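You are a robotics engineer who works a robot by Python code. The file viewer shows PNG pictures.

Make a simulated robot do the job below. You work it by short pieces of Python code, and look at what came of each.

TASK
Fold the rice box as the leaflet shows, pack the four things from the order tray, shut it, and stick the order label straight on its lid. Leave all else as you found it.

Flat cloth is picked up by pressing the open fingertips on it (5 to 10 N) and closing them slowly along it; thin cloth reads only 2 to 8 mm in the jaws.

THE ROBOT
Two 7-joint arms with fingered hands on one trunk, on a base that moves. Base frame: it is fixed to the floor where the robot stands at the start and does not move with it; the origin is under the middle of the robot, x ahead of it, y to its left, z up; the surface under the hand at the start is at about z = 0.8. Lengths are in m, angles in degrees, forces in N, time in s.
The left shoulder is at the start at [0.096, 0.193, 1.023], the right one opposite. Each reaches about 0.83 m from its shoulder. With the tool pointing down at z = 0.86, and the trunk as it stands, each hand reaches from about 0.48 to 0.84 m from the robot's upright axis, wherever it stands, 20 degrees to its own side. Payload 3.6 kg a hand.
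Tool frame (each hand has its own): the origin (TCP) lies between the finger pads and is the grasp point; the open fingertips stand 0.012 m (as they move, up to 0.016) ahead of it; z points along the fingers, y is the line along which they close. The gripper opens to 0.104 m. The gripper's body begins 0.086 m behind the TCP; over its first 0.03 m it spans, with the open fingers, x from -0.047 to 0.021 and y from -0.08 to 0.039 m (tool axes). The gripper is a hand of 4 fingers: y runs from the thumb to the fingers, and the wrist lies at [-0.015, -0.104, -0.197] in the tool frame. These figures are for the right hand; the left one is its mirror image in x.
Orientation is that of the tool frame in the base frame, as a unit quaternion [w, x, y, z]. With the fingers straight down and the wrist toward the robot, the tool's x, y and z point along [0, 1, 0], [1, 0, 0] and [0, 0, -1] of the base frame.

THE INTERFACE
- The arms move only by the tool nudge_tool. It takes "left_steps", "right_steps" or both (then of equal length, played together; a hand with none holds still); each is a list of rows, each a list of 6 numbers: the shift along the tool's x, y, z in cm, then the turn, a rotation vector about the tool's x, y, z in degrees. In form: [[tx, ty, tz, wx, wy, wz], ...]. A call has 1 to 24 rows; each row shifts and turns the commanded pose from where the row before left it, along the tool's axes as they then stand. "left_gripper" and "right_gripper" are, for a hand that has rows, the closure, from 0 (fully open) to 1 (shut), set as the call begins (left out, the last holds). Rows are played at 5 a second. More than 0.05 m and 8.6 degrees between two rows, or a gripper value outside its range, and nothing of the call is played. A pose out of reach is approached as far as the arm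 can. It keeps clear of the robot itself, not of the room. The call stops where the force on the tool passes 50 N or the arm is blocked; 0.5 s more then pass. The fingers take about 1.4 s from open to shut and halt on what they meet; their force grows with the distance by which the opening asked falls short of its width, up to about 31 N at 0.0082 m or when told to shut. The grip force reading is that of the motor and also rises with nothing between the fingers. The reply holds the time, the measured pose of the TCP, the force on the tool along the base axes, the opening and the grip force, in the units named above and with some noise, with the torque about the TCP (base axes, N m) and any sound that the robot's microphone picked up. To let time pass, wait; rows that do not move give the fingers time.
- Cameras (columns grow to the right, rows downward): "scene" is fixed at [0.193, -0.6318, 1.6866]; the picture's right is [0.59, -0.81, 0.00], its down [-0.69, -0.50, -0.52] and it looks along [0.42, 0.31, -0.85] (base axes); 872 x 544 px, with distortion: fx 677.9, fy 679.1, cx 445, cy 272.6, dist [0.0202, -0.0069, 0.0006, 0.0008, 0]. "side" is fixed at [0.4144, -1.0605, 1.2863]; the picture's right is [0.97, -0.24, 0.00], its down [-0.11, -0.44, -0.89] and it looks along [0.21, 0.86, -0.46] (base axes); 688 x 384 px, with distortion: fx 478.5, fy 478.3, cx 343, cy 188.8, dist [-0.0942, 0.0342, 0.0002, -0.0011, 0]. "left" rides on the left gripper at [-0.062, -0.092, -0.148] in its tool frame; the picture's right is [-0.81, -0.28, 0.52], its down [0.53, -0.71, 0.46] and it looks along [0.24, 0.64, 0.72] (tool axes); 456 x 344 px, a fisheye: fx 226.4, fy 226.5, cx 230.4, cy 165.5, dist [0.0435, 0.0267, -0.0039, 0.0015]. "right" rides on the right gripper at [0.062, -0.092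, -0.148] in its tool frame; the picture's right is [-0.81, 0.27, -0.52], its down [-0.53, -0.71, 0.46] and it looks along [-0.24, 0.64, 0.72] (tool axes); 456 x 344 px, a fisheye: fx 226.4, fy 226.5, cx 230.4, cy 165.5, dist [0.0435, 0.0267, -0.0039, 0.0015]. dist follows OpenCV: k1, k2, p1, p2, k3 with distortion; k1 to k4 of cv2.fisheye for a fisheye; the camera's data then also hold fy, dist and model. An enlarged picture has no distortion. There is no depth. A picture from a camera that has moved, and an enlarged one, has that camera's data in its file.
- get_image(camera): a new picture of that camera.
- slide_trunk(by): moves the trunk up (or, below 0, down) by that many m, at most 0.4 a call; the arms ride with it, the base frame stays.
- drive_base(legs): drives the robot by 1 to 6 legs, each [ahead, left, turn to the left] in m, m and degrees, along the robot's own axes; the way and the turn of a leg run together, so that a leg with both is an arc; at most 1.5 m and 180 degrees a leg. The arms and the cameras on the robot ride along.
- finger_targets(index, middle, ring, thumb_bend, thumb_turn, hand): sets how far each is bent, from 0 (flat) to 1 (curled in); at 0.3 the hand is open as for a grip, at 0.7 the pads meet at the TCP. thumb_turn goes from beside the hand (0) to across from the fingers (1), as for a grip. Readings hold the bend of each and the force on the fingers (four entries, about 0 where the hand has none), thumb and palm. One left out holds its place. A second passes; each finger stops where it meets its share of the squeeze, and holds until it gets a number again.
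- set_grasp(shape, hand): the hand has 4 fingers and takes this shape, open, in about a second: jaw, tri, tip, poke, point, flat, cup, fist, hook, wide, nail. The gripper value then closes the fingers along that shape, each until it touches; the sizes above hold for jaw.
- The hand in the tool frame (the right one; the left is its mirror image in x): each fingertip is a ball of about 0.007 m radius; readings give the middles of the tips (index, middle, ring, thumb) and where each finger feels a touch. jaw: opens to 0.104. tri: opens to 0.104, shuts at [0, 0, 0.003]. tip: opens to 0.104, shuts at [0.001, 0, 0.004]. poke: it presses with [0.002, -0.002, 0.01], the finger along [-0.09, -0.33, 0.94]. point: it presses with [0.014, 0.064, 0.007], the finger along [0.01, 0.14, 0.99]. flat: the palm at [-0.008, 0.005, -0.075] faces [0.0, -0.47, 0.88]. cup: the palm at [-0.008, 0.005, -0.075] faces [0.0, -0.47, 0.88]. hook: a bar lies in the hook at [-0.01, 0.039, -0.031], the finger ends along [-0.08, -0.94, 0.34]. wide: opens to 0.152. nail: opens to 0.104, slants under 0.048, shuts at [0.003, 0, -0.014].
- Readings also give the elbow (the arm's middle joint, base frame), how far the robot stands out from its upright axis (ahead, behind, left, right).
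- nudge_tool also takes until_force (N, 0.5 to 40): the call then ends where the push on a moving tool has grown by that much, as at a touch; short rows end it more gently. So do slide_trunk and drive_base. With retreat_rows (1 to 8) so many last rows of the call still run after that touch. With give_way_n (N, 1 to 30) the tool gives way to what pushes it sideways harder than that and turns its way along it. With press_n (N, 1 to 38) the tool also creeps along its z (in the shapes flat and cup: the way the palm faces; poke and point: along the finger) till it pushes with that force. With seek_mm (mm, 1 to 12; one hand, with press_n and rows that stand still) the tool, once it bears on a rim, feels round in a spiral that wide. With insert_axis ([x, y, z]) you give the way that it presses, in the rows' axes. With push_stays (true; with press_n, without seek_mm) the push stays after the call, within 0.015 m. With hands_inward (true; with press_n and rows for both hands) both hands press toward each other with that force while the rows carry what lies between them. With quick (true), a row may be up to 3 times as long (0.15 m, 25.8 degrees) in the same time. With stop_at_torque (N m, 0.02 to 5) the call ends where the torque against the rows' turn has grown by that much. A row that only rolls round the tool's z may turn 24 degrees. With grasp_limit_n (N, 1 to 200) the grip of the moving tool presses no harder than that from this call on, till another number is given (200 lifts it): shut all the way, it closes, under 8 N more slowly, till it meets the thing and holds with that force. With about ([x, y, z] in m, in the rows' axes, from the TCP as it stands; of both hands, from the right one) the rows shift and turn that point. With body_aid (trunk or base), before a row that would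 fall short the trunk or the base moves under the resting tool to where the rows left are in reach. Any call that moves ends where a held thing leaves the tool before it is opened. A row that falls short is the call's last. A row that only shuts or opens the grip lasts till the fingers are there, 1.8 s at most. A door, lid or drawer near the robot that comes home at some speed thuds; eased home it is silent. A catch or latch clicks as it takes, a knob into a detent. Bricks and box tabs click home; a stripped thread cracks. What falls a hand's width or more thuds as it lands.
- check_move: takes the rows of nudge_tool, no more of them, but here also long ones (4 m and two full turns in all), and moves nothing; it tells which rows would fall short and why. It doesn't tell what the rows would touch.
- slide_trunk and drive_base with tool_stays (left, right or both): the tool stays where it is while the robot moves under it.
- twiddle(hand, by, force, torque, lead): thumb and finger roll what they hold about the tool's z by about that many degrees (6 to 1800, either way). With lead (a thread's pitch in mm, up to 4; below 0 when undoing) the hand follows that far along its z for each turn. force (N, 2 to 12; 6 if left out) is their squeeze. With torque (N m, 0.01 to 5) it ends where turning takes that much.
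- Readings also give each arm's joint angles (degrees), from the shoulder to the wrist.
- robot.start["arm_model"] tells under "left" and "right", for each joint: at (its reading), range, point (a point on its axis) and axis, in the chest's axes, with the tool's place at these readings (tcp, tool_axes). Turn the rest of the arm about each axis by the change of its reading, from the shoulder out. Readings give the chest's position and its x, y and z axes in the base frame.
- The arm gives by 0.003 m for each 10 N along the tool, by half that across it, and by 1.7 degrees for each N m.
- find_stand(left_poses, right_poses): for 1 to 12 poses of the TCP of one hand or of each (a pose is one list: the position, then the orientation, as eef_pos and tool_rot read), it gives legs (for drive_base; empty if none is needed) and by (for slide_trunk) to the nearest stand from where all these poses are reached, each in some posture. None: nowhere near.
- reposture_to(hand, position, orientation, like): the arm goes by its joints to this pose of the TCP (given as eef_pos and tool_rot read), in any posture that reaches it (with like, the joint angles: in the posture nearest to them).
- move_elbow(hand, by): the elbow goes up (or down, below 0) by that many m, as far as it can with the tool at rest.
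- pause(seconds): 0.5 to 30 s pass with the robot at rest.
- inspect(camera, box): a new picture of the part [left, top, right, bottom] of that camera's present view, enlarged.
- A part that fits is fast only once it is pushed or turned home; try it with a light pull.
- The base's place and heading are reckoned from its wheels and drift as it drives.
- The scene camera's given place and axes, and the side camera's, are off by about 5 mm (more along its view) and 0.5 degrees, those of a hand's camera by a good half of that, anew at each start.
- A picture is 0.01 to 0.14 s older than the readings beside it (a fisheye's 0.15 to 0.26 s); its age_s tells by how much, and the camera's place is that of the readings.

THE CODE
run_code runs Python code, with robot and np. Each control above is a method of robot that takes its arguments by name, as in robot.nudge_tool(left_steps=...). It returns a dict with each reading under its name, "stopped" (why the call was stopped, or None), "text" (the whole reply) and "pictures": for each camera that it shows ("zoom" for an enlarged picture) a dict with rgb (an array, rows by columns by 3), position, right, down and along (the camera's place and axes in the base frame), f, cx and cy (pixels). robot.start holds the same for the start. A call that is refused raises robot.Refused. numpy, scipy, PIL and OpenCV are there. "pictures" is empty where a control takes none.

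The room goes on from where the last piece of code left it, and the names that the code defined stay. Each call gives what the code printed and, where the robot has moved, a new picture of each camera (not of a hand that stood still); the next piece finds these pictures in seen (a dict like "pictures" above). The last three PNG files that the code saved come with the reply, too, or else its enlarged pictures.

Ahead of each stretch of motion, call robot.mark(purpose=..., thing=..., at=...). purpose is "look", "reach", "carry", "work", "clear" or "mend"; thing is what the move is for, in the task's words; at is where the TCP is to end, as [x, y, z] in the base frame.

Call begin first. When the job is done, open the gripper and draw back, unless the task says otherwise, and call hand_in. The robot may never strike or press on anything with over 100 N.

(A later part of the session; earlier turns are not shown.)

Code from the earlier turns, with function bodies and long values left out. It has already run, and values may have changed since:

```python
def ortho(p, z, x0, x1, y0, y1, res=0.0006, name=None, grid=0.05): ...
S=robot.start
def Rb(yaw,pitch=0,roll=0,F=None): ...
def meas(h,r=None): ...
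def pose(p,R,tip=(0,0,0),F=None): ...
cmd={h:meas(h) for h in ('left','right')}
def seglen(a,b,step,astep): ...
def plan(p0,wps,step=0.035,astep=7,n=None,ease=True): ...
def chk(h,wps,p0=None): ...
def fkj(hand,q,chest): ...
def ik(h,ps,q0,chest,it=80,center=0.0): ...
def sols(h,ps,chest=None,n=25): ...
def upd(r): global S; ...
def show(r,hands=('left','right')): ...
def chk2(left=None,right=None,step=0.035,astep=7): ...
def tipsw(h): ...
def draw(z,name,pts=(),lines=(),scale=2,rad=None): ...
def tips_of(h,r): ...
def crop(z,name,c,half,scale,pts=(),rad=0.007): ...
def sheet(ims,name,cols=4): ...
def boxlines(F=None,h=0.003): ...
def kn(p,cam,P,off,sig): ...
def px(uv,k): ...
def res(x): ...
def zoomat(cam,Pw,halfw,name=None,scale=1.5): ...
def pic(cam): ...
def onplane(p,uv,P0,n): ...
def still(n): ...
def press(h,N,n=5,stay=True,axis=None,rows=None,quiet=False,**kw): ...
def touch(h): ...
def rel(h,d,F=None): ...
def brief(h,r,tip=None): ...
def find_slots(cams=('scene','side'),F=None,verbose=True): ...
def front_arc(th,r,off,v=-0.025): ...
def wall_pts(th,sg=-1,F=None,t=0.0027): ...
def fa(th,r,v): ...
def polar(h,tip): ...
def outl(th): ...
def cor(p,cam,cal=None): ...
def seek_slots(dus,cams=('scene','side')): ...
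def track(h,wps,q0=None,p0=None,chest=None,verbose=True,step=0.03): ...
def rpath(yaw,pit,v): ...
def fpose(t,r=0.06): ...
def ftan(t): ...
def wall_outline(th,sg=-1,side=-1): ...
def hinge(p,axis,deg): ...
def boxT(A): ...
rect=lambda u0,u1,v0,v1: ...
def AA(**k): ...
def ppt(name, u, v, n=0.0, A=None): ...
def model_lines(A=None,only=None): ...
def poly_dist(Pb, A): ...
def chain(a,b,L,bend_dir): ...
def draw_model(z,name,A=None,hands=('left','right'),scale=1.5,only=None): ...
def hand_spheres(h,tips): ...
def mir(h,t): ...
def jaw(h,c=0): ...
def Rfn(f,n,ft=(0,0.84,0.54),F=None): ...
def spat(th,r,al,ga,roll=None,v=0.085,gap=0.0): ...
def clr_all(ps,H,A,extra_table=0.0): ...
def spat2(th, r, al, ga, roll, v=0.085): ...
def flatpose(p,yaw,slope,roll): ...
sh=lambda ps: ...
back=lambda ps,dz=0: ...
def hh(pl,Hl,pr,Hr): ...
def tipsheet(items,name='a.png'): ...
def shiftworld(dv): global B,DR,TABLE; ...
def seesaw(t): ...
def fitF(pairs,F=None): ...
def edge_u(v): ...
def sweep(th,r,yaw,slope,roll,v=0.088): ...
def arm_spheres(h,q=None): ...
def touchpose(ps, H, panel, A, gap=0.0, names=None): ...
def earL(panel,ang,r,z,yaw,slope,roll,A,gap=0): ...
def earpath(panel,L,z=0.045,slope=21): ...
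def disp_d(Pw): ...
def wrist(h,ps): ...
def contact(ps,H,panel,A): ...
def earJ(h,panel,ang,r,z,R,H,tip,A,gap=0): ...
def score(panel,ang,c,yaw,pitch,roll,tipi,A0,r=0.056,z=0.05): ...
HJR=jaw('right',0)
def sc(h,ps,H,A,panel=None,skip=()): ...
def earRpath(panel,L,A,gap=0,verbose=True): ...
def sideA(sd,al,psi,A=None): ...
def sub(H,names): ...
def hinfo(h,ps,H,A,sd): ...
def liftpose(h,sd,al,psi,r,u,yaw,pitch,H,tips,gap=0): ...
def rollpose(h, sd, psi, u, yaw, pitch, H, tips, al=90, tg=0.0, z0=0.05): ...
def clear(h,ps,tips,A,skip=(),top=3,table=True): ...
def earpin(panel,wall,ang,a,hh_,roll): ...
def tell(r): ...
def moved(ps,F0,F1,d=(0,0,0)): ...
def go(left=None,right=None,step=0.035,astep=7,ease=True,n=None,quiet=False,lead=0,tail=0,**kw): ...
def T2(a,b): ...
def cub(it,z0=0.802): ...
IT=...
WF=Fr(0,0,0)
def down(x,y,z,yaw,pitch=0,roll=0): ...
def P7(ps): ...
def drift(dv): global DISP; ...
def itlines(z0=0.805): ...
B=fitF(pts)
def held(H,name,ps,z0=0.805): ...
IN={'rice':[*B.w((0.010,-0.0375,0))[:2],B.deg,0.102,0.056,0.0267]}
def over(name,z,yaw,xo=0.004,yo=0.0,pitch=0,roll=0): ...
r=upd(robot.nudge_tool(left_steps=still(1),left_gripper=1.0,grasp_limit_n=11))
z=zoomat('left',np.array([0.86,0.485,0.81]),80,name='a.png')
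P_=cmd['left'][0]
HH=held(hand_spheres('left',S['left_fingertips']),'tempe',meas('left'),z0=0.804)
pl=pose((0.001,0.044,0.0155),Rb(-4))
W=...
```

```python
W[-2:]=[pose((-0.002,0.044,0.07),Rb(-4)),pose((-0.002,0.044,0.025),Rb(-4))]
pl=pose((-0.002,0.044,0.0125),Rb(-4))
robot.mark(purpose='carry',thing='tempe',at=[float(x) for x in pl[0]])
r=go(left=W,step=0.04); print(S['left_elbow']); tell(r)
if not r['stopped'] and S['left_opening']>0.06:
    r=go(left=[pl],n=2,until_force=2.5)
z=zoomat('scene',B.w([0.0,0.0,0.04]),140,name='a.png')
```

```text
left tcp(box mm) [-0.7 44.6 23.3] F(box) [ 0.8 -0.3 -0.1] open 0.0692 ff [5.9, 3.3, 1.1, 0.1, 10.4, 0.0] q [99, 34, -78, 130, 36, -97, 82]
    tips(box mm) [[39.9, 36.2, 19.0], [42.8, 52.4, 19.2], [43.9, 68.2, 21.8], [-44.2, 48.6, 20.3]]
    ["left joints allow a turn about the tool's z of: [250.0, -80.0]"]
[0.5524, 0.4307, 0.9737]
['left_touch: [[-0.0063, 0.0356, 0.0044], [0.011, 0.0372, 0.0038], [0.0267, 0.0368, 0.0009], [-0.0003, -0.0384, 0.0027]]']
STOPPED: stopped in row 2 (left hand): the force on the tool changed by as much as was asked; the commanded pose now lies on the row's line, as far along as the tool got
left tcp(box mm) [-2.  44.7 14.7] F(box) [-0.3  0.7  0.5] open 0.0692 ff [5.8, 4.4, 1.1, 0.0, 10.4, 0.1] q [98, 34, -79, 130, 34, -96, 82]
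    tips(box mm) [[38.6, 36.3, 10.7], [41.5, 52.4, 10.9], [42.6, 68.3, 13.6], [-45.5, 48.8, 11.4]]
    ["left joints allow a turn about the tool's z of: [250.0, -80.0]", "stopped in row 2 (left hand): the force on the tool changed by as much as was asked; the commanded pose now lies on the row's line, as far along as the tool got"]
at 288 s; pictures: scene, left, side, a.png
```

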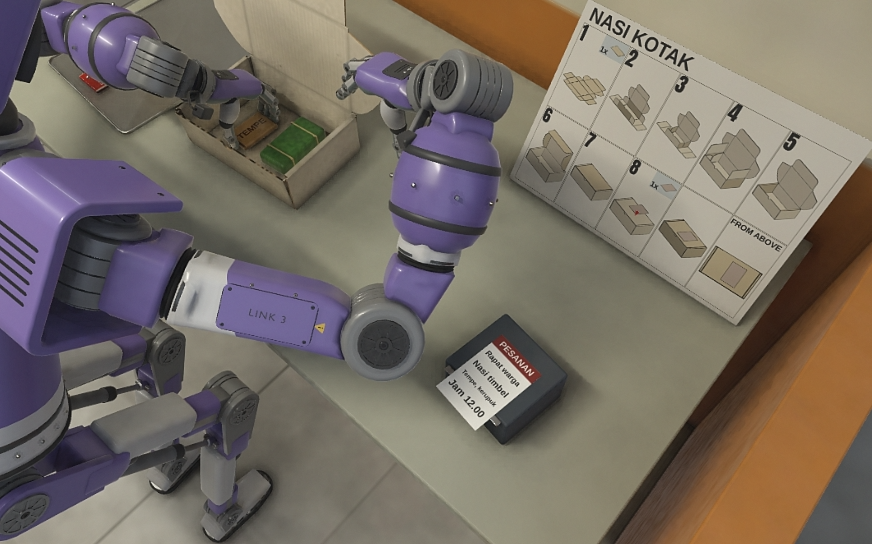

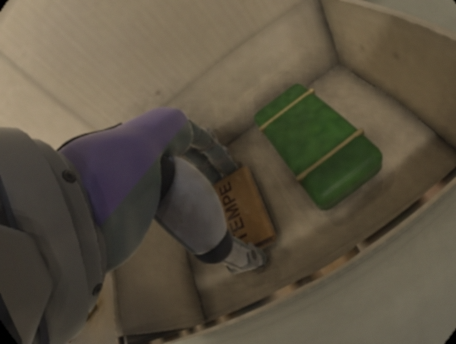

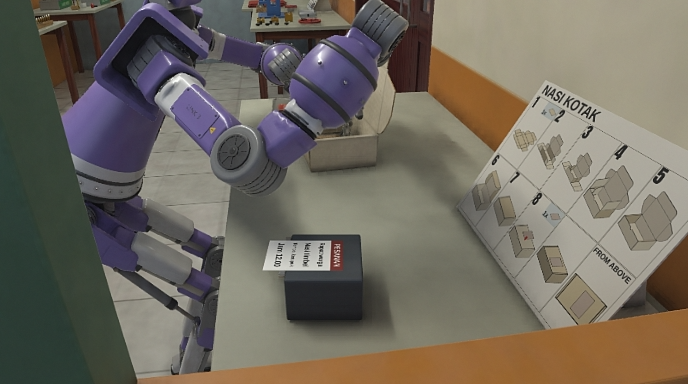

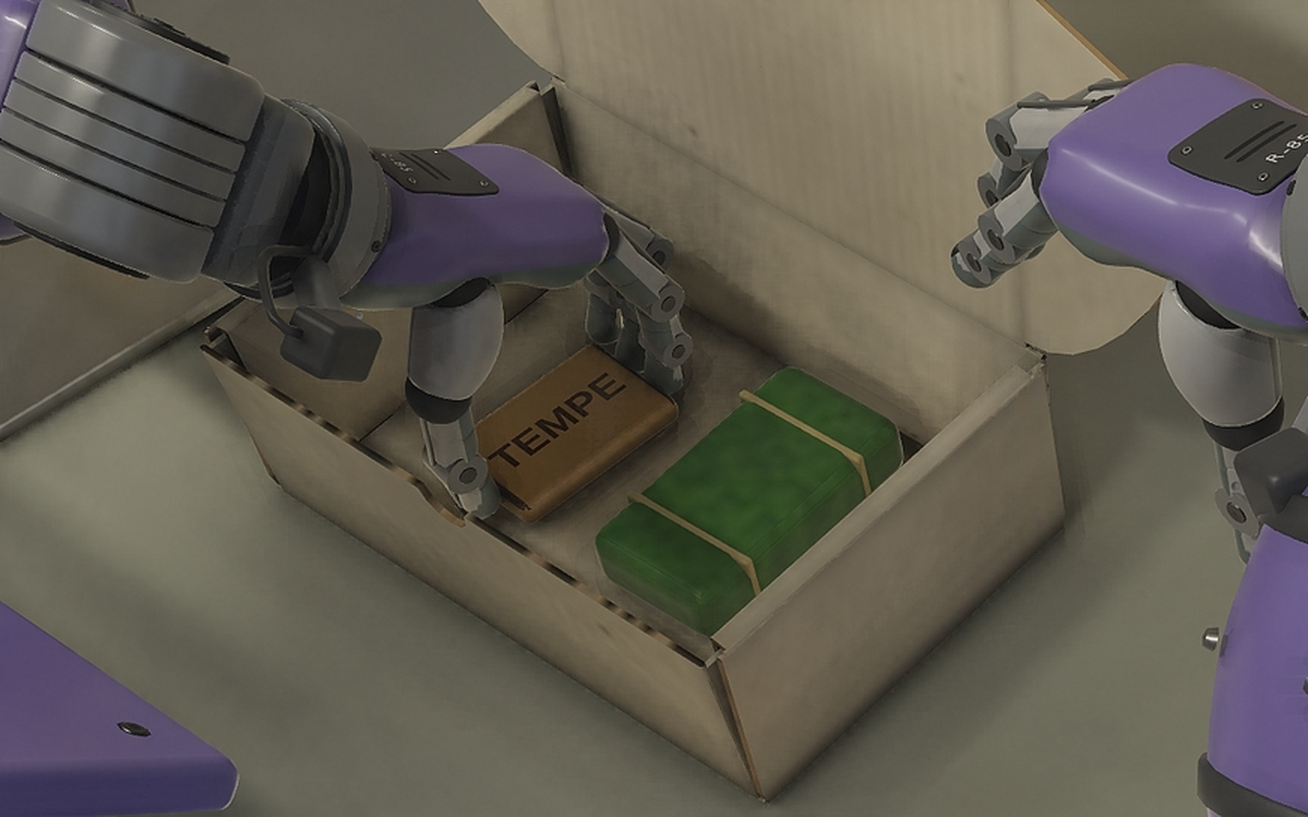

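```python
IN['tempe']=[*B.w((-0.003,0.050,0))[:2],B.deg-4,0.075,0.050,0.0132]; del IT['tempe']
cmd['left']=meas('left')
W=[pose((-0.002,0.045,0.07),Rb(-4)),pose((-0.003,0.07,0.112),Rb(-2)),pose((-0.003,0.19,0.118),Rb(6)),down(0.670,0.37,0.085,15),over('kerupuk',0.05,18,0.006)]
print(sorted([clear('left',ps,jaw('left',0.17),AA(),top=1)[0] for ps in plan(W[0],W[1:],0.01,ease=False)])[:3])
robot.mark(purpose='clear',thing='tempe',at=[float(x) for x in W[1][0]])
r=go(left=W[:2],lead=2,left_gripper=0.18,ease=False,quiet=True)
robot.mark(purpose='reach',thing='kerupuk on the order tray',at=[float(x) for x in over('kerupuk',0.016,18,0.006)[0]])
r=go(left=W[2:],step=0.042,left_gripper=0.31)
print(S['left_elbow'])
z=zoomat('scene',np.array([0.64,0.42,0.82]),65); draw(z,'a.png',lines=itlines(0.804),pts=list(tipsw('left')),scale=1.3,rad=0.0072)
z=pic('left'); ortho(z,0.8125,0.54,0.74,0.33,0.51,res=0.00025,name='b.png',grid=0.01); draw(z,'c.png',lines=itlines(0.804),scale=2.2)
```

```text
[(18, 'bL', 'mid3'), (18, 'bL', 'mid3'), (18, 'lid', 'mid2')]
left tcp(box mm) [ -4.2 325.1  48.9] F(box) [0.5 0.5 0.3] open 0.0713 ff [0.1, 0.0, 0.0, 0.1, 0.1, 0.0] q [93, 84, -67, 134, 48, -75, 73]
    tips(box mm) [[38.6, 332.7, 45.1], [33.1, 348.9, 44.9], [28.6, 364.8, 47.9], [-46.4, 311.6, 46.3]]
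    ["left joints allow a turn about the tool's z of: [230.0, -100.0]"]
[0.3586, 0.5866, 1.0634]
at 292 s; pictures: scene, left, side, a.png, b.png, c.png
```

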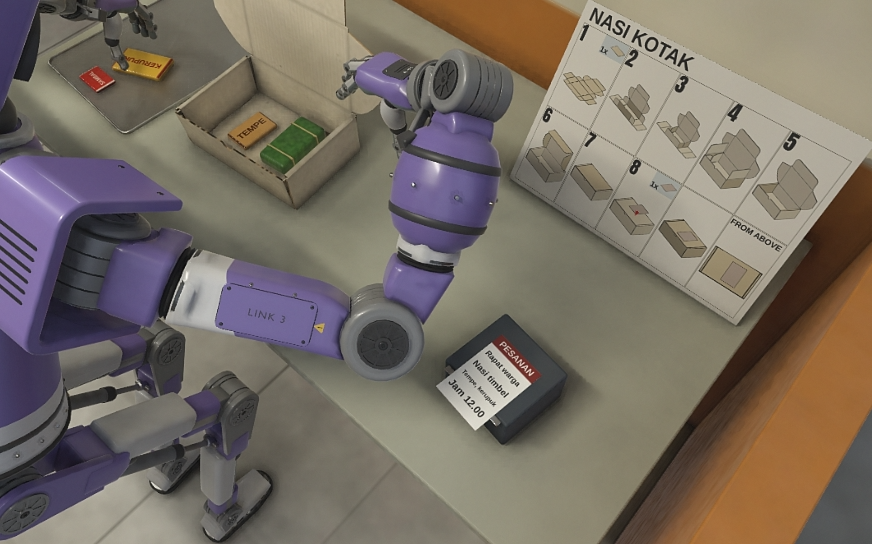

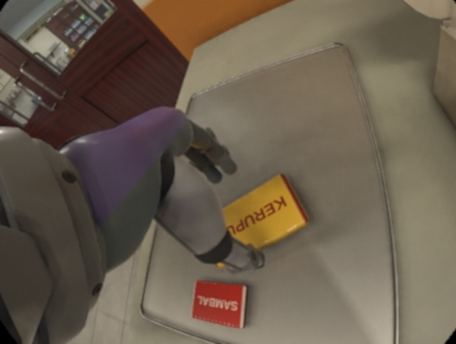

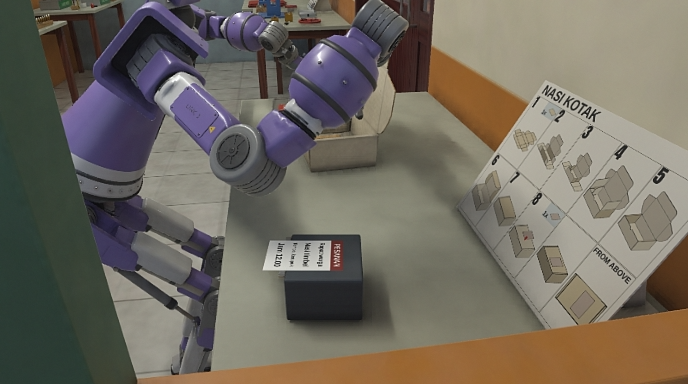

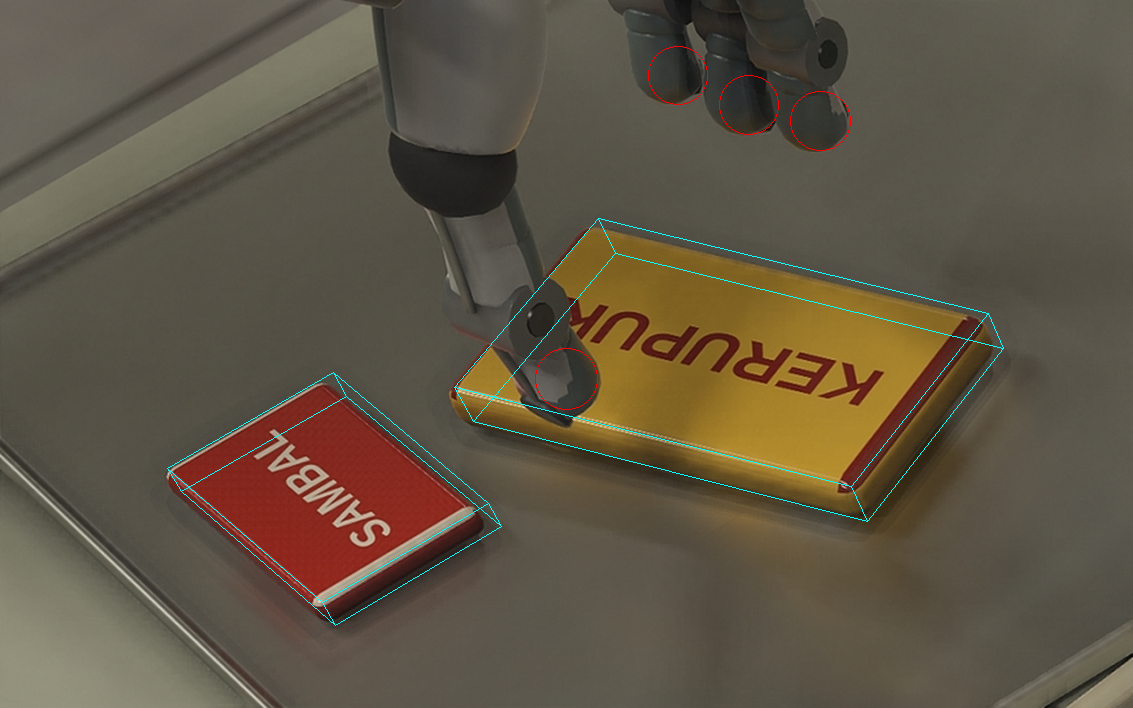

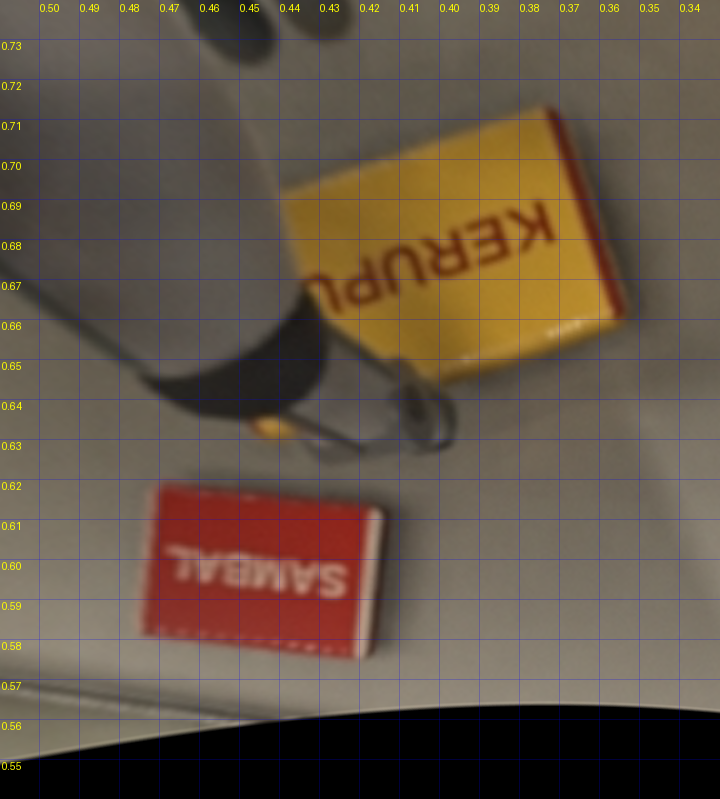

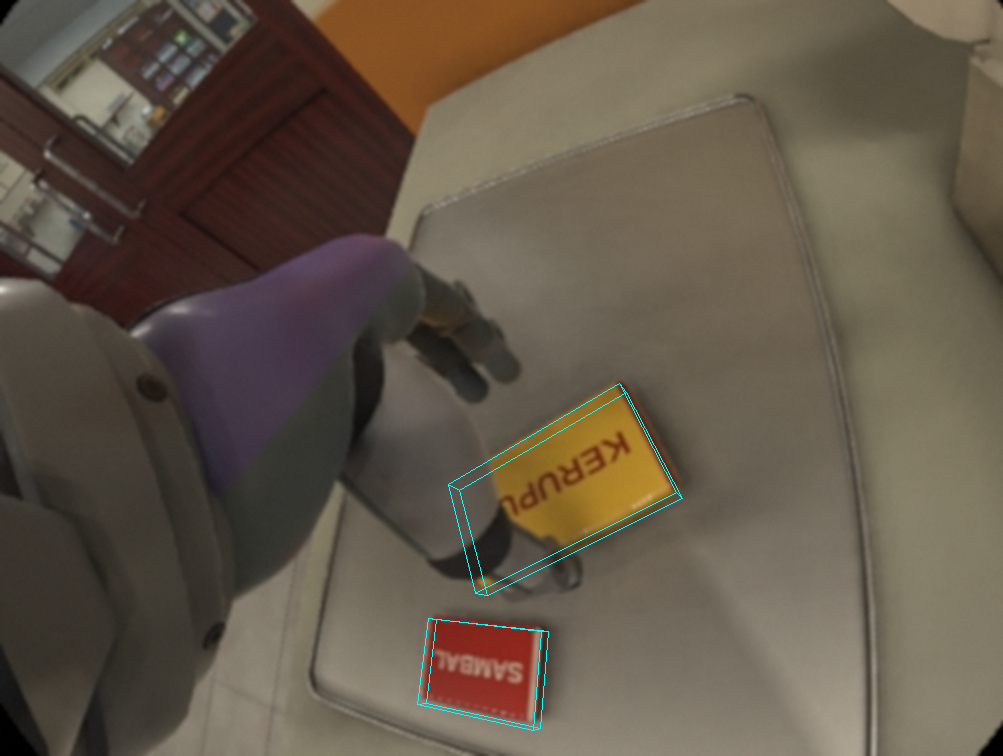

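```python
r=go(left=[over('kerupuk',0.025,18,0.006)],n=2,quiet=True)
r=go(left=[over('kerupuk',0.012,18,0.006)],n=2,until_force=2.5); tell(r); print(meas('left')[0])
r=upd(robot.nudge_tool(left_steps=still(1),left_gripper=1.0,grasp_limit_n=8)); show(r,['left']); tell(r)
z=zoomat('scene',np.array([0.66,0.41,0.82]),55,name='a.png')
```

```text
STOPPED: stopped in row 2 (left hand): the force on the tool changed by as much as was asked; the commanded pose now lies on the row's line, as far along as the tool got
left tcp(box mm) [ -2.1 324.6  14.9] F(box) [-0.1 -0.6  1. ] open 0.071 ff [0.0, 0.7, 0.1, 0.0, 0.0, 0.0] q [89, 82, -69, 132, 41, -71, 76]
    tips(box mm) [[40.7, 332.3, 11.2], [35.1, 348.5, 11.0], [30.6, 364.4, 13.9], [-44.3, 311.0, 12.2]]
    ["left joints allow a turn about the tool's z of: [230.0, -100.0]", "stopped in row 2 (left hand): the force on the tool changed by as much as was asked; the commanded pose now lies on the row's line, as far along as the tool got"]
['left_touch: [-, [0.0069, 0.0423, 0.0121], -, -]']
[0.672  0.4018 0.8149]
left tcp(box mm) [ -2.3 324.7  14.9] F(box) [-0.8 -0.1  0.7] open 0.0533 ff [4.4, 2.0, 1.7, 0.0, 8.0, 0.0] q [89, 82, -69, 132, 42, -71, 76]
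    tips(box mm) [[32.2, 329.3, 11.1], [27.0, 345.5, 10.6], [20.8, 360.9, 14.9], [-35.1, 312.8, 12.5]]
    ["left joints allow a turn about the tool's z of: [230.0, -100.0]"]
['left_touch: [[-0.0072, 0.0291, 0.0052], [0.0113, 0.0283, 0.0043], [0.027, 0.0269, 0.0012], [-0.0015, -0.0297, 0.0043]]']
at 296 s; pictures: scene, left, side, a.png
```

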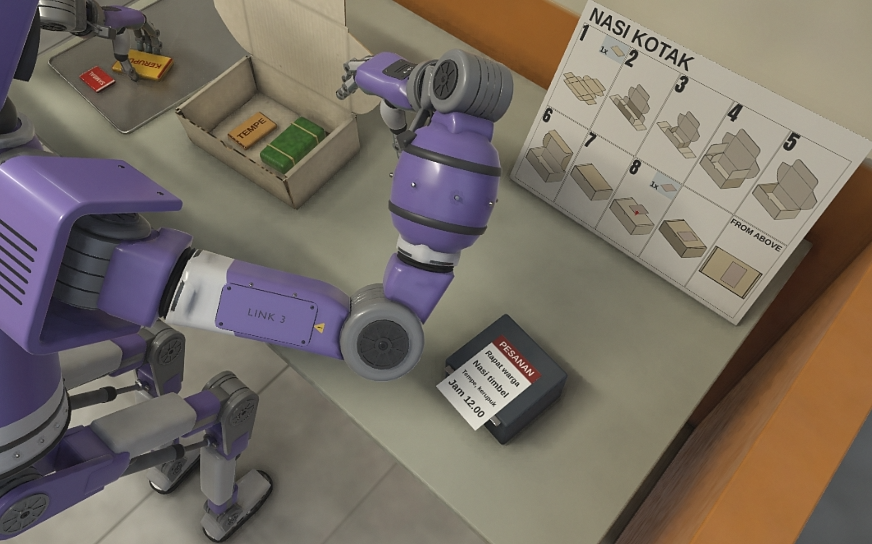

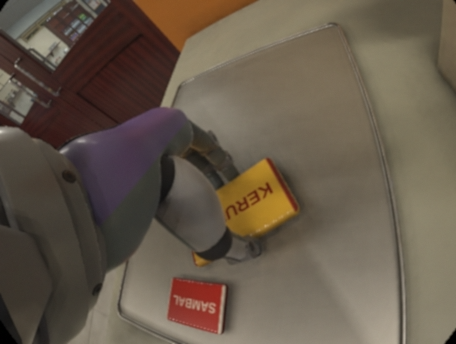

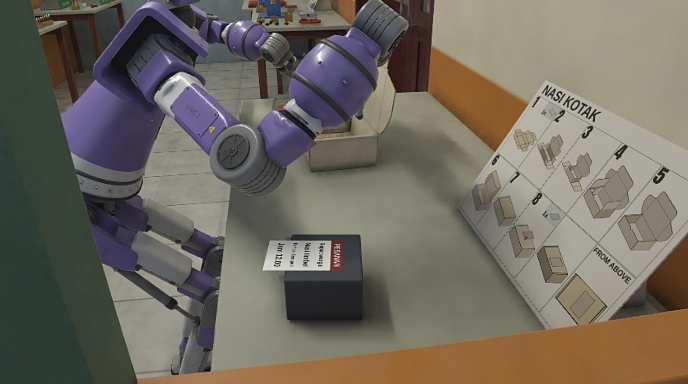

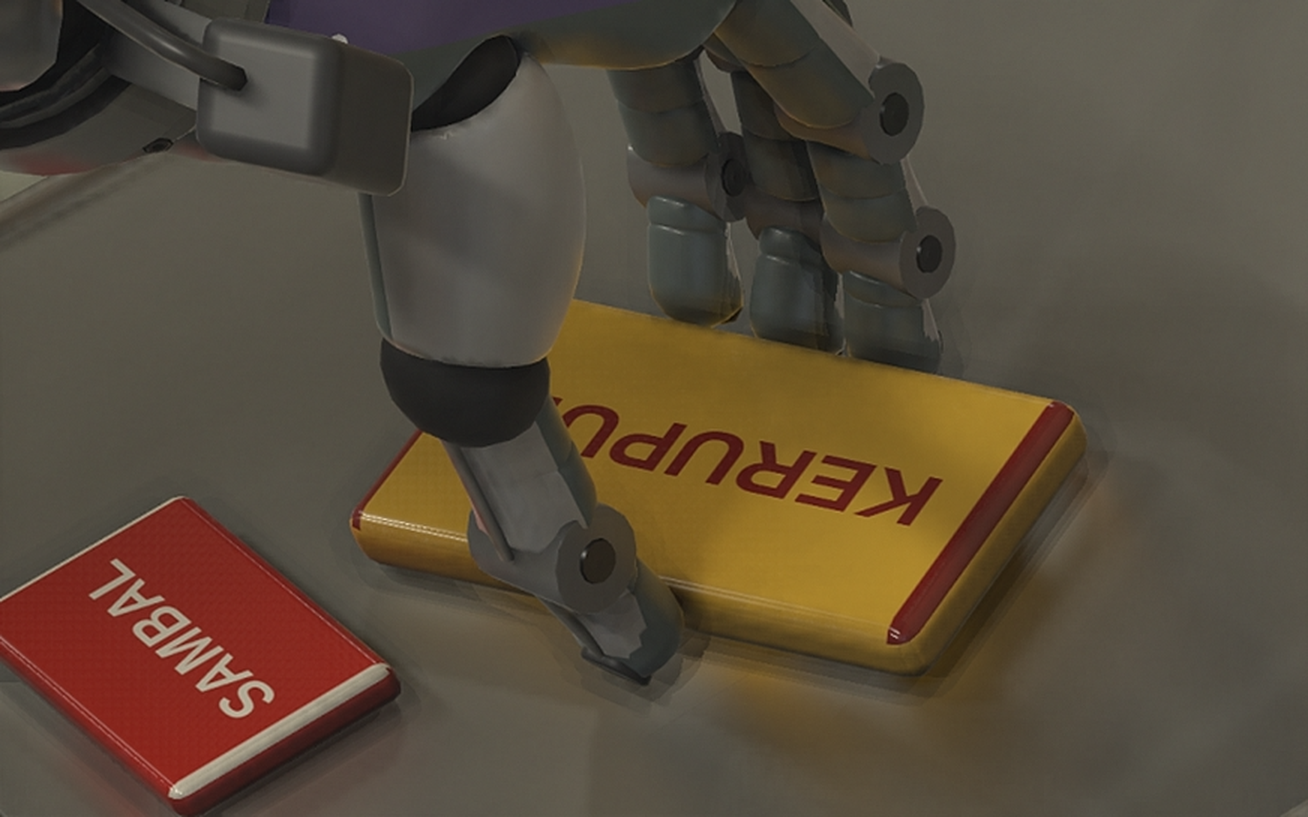

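```python
cmd['left']=meas('left'); P_=cmd['left'][0]
HH=held(hand_spheres('left',S['left_fingertips']),'kerupuk',meas('left'),z0=0.803)
pl=pose((0.004,-0.039,0.037),Rb(-6))
W=[(P_+[0,0,0.03],cmd['left'][1]),pose((-0.003,0.27,0.10),Rb(14)),pose((-0.003,0.19,0.12),Rb(9)),pose((0.0,0.03,0.118),Rb(-2)),pose((0.004,-0.034,0.09),Rb(-6)),pose((0.004,-0.039,0.05),Rb(-6))]
print(sorted([clear('left',ps,HH,AA(),top=1)[0] for ps in plan(W[0],W[1:],0.01,ease=False)])[:3],clear('left',pl,jaw('left',0.33),AA(),top=3),hh(pl,HH,meas('right'),HJR))
robot.mark(purpose='carry',thing='kerupuk',at=[float(x) for x in pl[0]])
r=go(left=W,step=0.04); print(S['left_elbow']); tell(r)
if not r['stopped'] and S['left_opening']>0.045:
    r=go(left=[pl],n=2,until_force=2.0)
z=zoomat('scene',B.w([0.0,0.0,0.04]),140,name='a.png')
```

```text
[(16, 'back', 'mid1'), (17, 'lid', 'mid1'), (18, 'lid', 'mid1')] [(13, 'back', 'mid1'), (13, 'lid', 'mid1'), (23, 'base', 'mid3')] (120, 'cam', 'idx3')
left tcp(box mm) [  3.6 -39.5  51.4] F(box) [-0.4 -0.2 -1.3] open 0.0521 ff [4.1, 1.9, 1.6, 0.0, 7.6, 0.0] q [110, 19, -84, 120, 42, -98, 89]
    tips(box mm) [[35.9, -48.7, 47.4], [38.0, -31.5, 47.6], [38.5, -14.6, 51.1], [-32.6, -35.4, 48.1]]
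    ["left joints allow a turn about the tool's z of: [240.0, -90.0]"]
[0.5946, 0.3516, 1.0173]
['left_touch: [[-0.0055, 0.0278, 0.0041], [0.0112, 0.028, 0.0038], [0.028, 0.0267, 0.0013], [-0.0003, -0.0301, 0.0027]]']
STOPPED: stopped in row 2 (left hand): the force on the tool changed by as much as was asked; the commanded pose now lies on the row's line, as far along as the tool got
left tcp(box mm) [  4.6 -38.3  40.1] F(box) [-0.6  0.8 -0.2] open 0.0521 ff [4.9, 2.0, 1.5, 0.1, 7.8, 0.0] q [110, 20, -86, 120, 41, -96, 90]
    tips(box mm) [[36.9, -47.5, 36.1], [39.0, -30.3, 36.3], [39.5, -13.4, 39.8], [-31.6, -34.2, 36.8]]
    ["left joints allow a turn about the tool's z of: [240.0, -90.0]", "stopped in row 2 (left hand): the force on the tool changed by as much as was asked; the commanded pose now lies on the row's line, as far along as the tool got"]
at 301 s; pictures: scene, left, side, a.png
```

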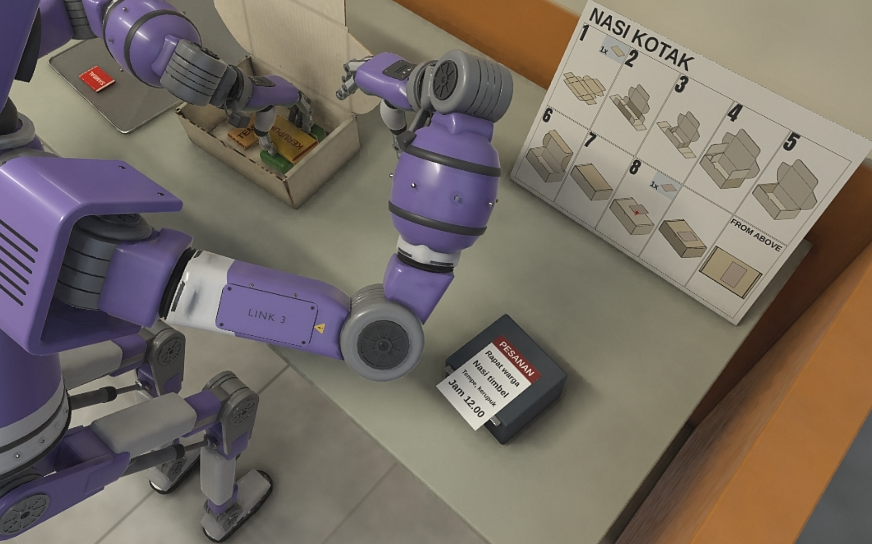

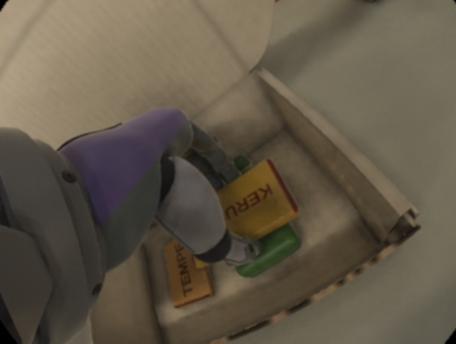

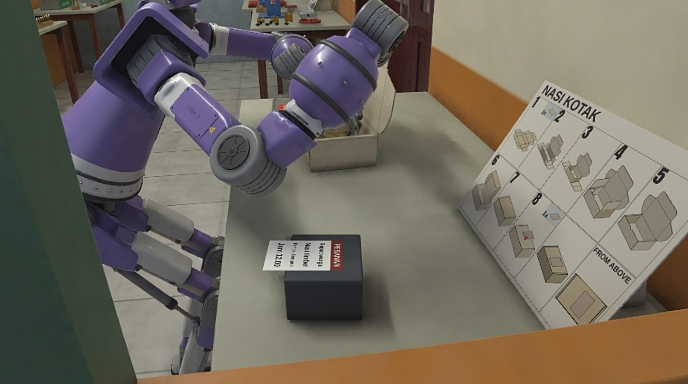

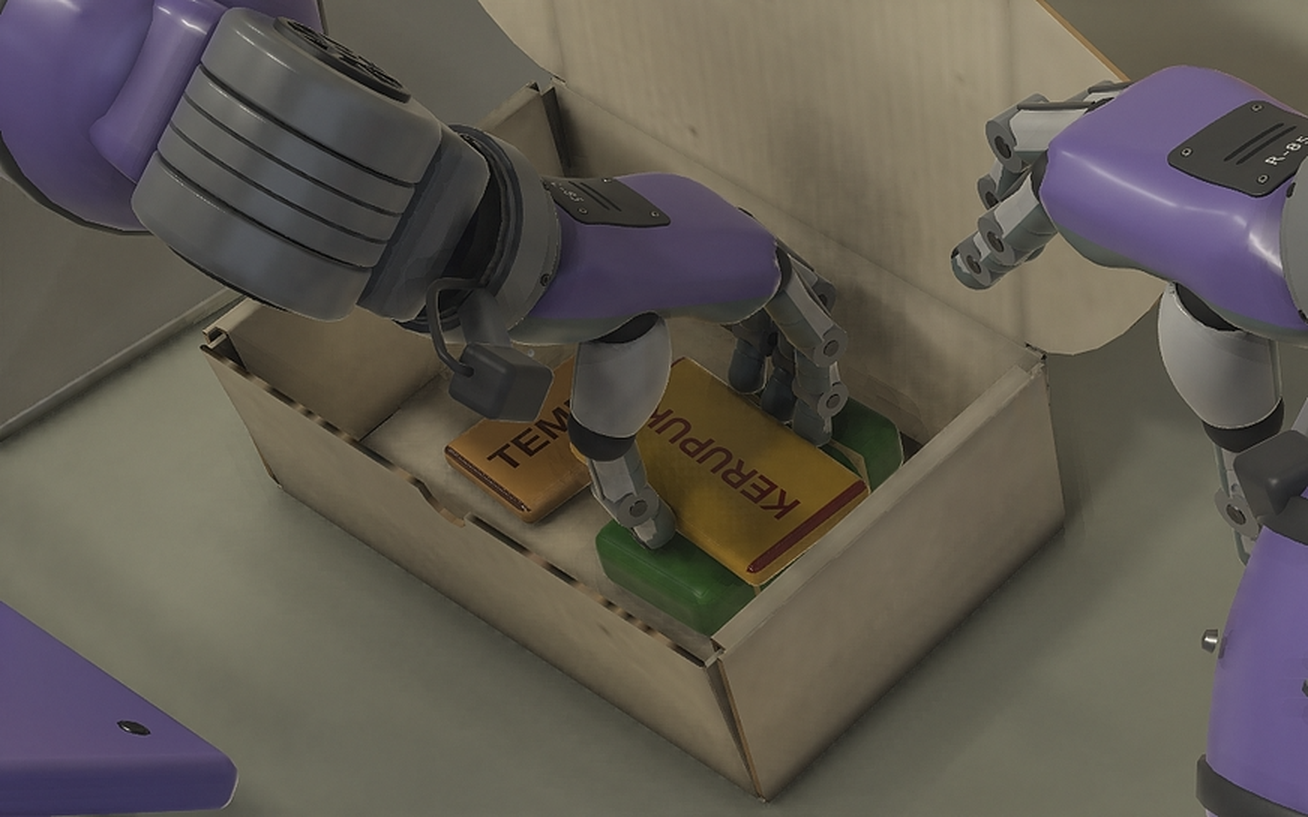

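```python
IN['kerupuk']=[*B.w((0.004,-0.032,0))[:2],B.deg-96,0.096,0.056,0.039]; del IT['kerupuk']
IT['sambal'][:2]=[0.5945,0.4468]
cmd['left']=meas('left')
W=[pose((0.004,-0.038,0.075),Rb(-6)),pose((0.0,-0.01,0.112),Rb(-6)),pose((-0.005,0.19,0.118),Rb(-8)),down(0.635,0.39,0.08,-8),over('sambal',0.045,-6.3,0.006),over('sambal',0.024,-6.3,0.006)]
Q,E=track('left',W)
robot.mark(purpose='clear',thing='kerupuk',at=[float(x) for x in W[1][0]])
r=go(left=W[:2],lead=2,left_gripper=0.33,ease=False,quiet=True)
robot.mark(purpose='reach',thing='sambal sachet on the order tray',at=[float(x) for x in over('sambal',0.015,-6.3,0.006)[0]])
r=go(left=W[2:],step=0.042,left_gripper=0.47)
print(S['left_elbow'])
z=zoomat('scene',np.array([0.595,0.445,0.815]),45); draw(z,'a.png',lines=itlines(0.803),pts=list(tipsw('left')),scale=1.3,rad=0.0072)
z=zoomat('left',np.array([0.595,0.445,0.81]),70); draw(z,'b.png',lines=itlines(0.803),scale=1.3)
```

```text
left err 0.0000 min margins [42, 40, 58, 5, 98, 19, 80] end [99, 107, -84, 136, 59, -40, 38] elbow z min 1.05
left tcp(box mm) [-80.5 363.2  26. ] F(box) [0.6 0.5 0.8] open 0.0548 ff [0.1, 0.0, 0.0, 0.0, 0.0, 0.1] q [99, 107, -85, 137, 58, -41, 39]
    tips(box mm) [[-46.3, 352.7, 21.3], [-44.9, 370.1, 21.8], [-41.7, 386.9, 26.5], [-115.8, 367.1, 23.1]]
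    ["left joints allow a turn about the tool's z of: [210.0, -30.0]"]
[0.2424, 0.5861, 1.1113]
at 306 s; pictures: scene, left, side, a.png, b.png
```

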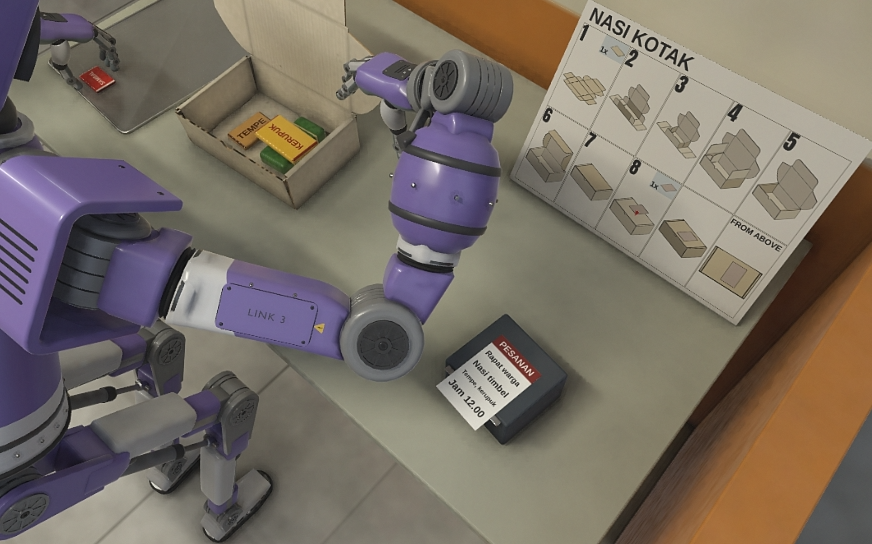

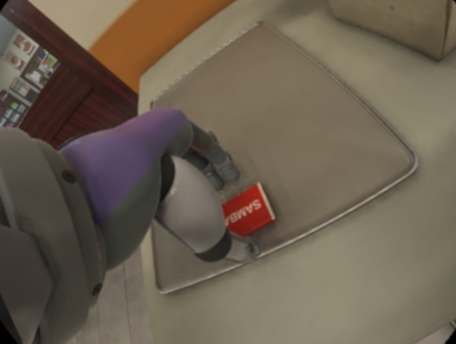

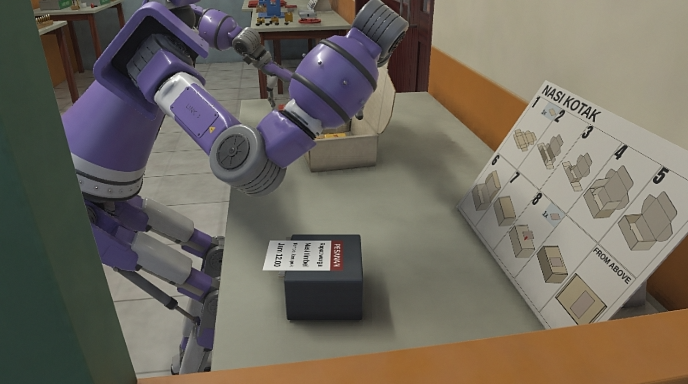

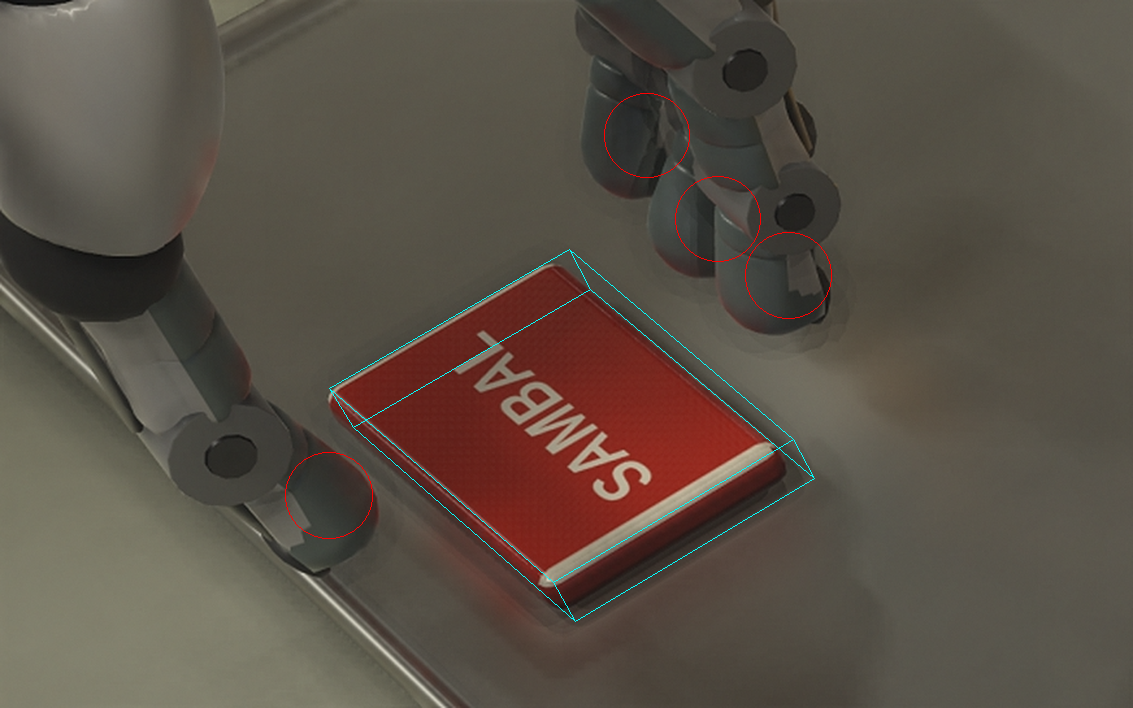

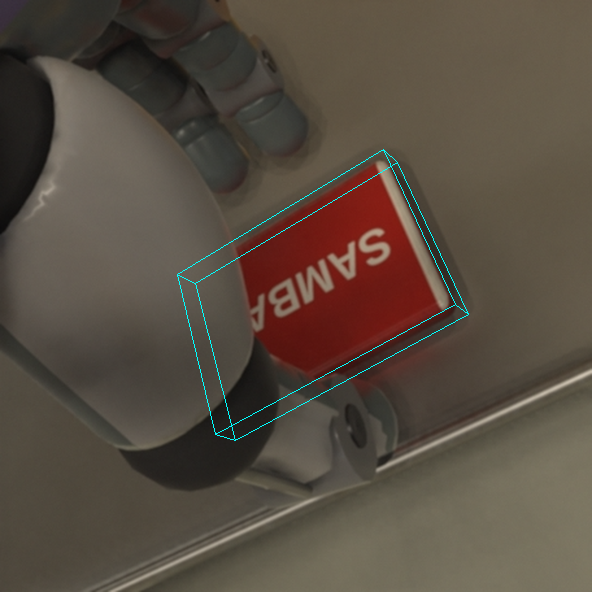

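```python
IT['sambal'][:2]=[0.5938,0.4468]
r=go(left=[over('sambal',0.0225,-6.3,0.006,-0.003)],n=2,left_gripper=0.54)
r=go(left=[over('sambal',0.011,-6.3,0.006,-0.003)],n=2,until_force=2.5); tell(r); print(meas('left')[0])
z=zoomat('scene',np.array([0.595,0.445,0.815]),45,name='a.png',scale=1.2)
```

```text
left tcp(box mm) [-79.  363.   23.8] F(box) [-0.2  1.3 -0.1] open 0.0459 ff [0.1, 0.0, 0.0, 0.0, 0.0, 0.1] q [99, 106, -85, 136, 58, -41, 39]
    tips(box mm) [[-49.7, 353.6, 19.7], [-47.3, 370.8, 19.7], [-44.4, 387.0, 24.0], [-109.1, 366.6, 20.6]]
    ["left joints allow a turn about the tool's z of: [210.0, -120.0]"]
STOPPED: stopped in row 2 (left hand): the force on the tool changed by as much as was asked; the commanded pose now lies on the row's line, as far along as the tool got
left tcp(box mm) [-78.2 363.   15.4] F(box) [-0.2 -0.   0.8] open 0.0475 ff [0.4, 0.0, 0.1, 0.0, 0.0, 0.0] q [98, 106, -86, 136, 56, -40, 40]
    tips(box mm) [[-48.6, 353.8, 11.2], [-46.5, 370.8, 11.3], [-43.6, 387.0, 15.6], [-110.1, 366.0, 13.1]]
    ["left joints allow a turn about the tool's z of: [210.0, -120.0]", "stopped in row 2 (left hand): the force on the tool changed by as much as was asked; the commanded pose now lies on the row's line, as far along as the tool got"]
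['left_touch: [[-0.0104, 0.0336, 0.0121], -, -, -]']
[0.5959 0.4403 0.8154]
at 308 s; pictures: scene, left, side, a.png
```

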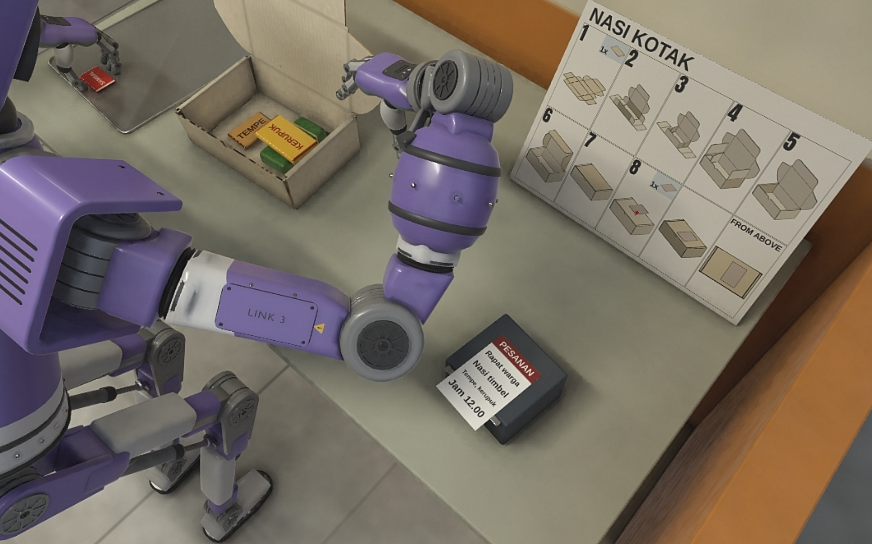

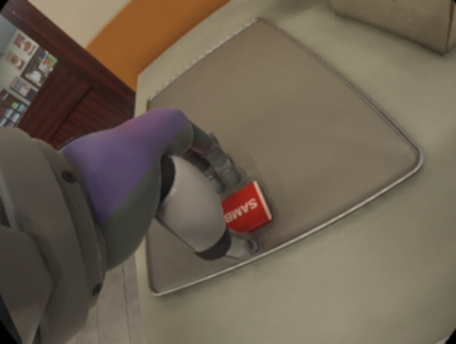

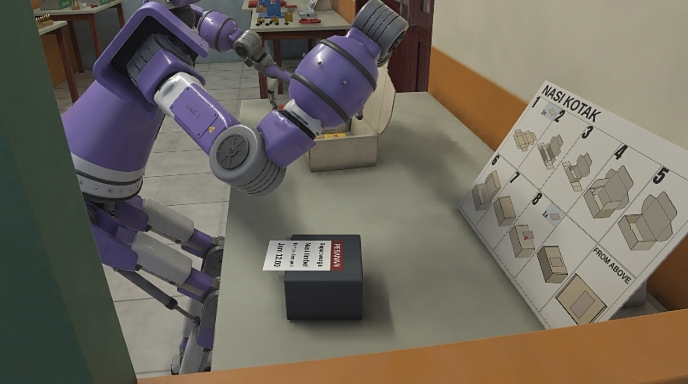

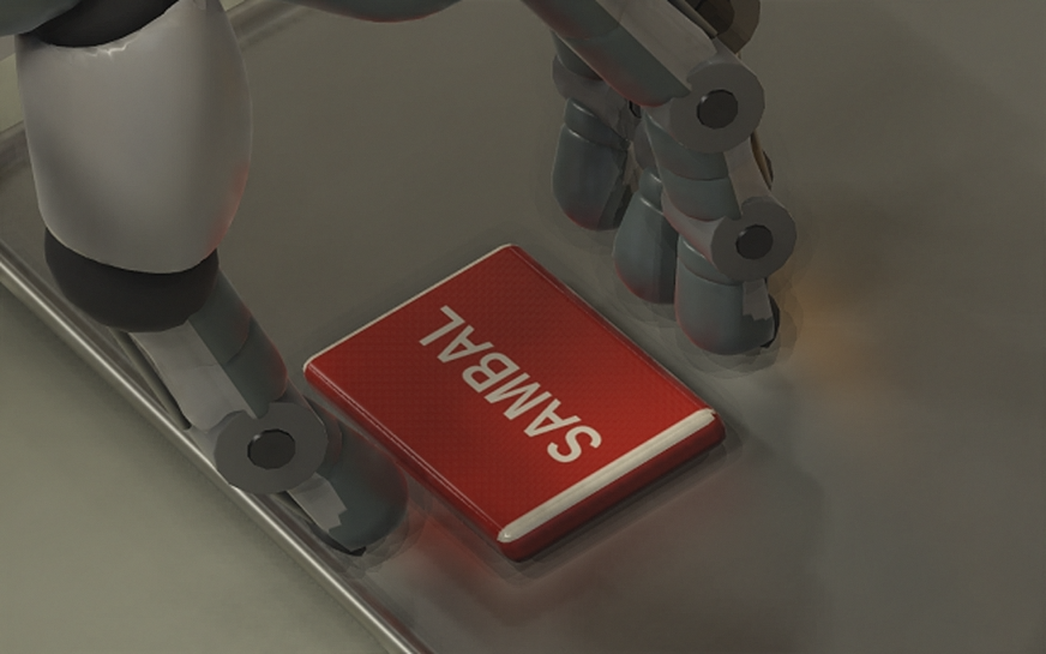

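```python
r=upd(robot.nudge_tool(left_steps=[[0,0,0,-1.6,0,0],[0]*6,[0]*6,[0]*6],left_gripper=1.0,grasp_limit_n=7,press_n=2)); show(r,['left']); tell(r)
z=zoomat('scene',np.array([0.595,0.445,0.815]),45,name='a.png',scale=1.2)
```

```text
left tcp(box mm) [-78.7 363.5  16.9] F(box) [0.2 0.  2.6] open 0.0343 ff [2.2, 0.9, 2.7, 0.0, 4.7, 0.0] q [98, 107, -87, 136, 53, -38, 42]
    tips(box mm) [[-55.8, 355.2, 12.7], [-53.6, 372.2, 13.7], [-55.3, 389.2, 17.4], [-104.6, 366.1, 13.3]]
    ["left joints allow a turn about the tool's z of: [10.0, -30.0]"]
['left_touch: [[-0.0064, 0.0176, 0.0058], [0.0106, 0.0178, 0.0061], [0.0276, 0.0184, 0.006], [-0.0009, -0.0213, 0.0051]]']
at 309 s; pictures: scene, left, side, a.png
```

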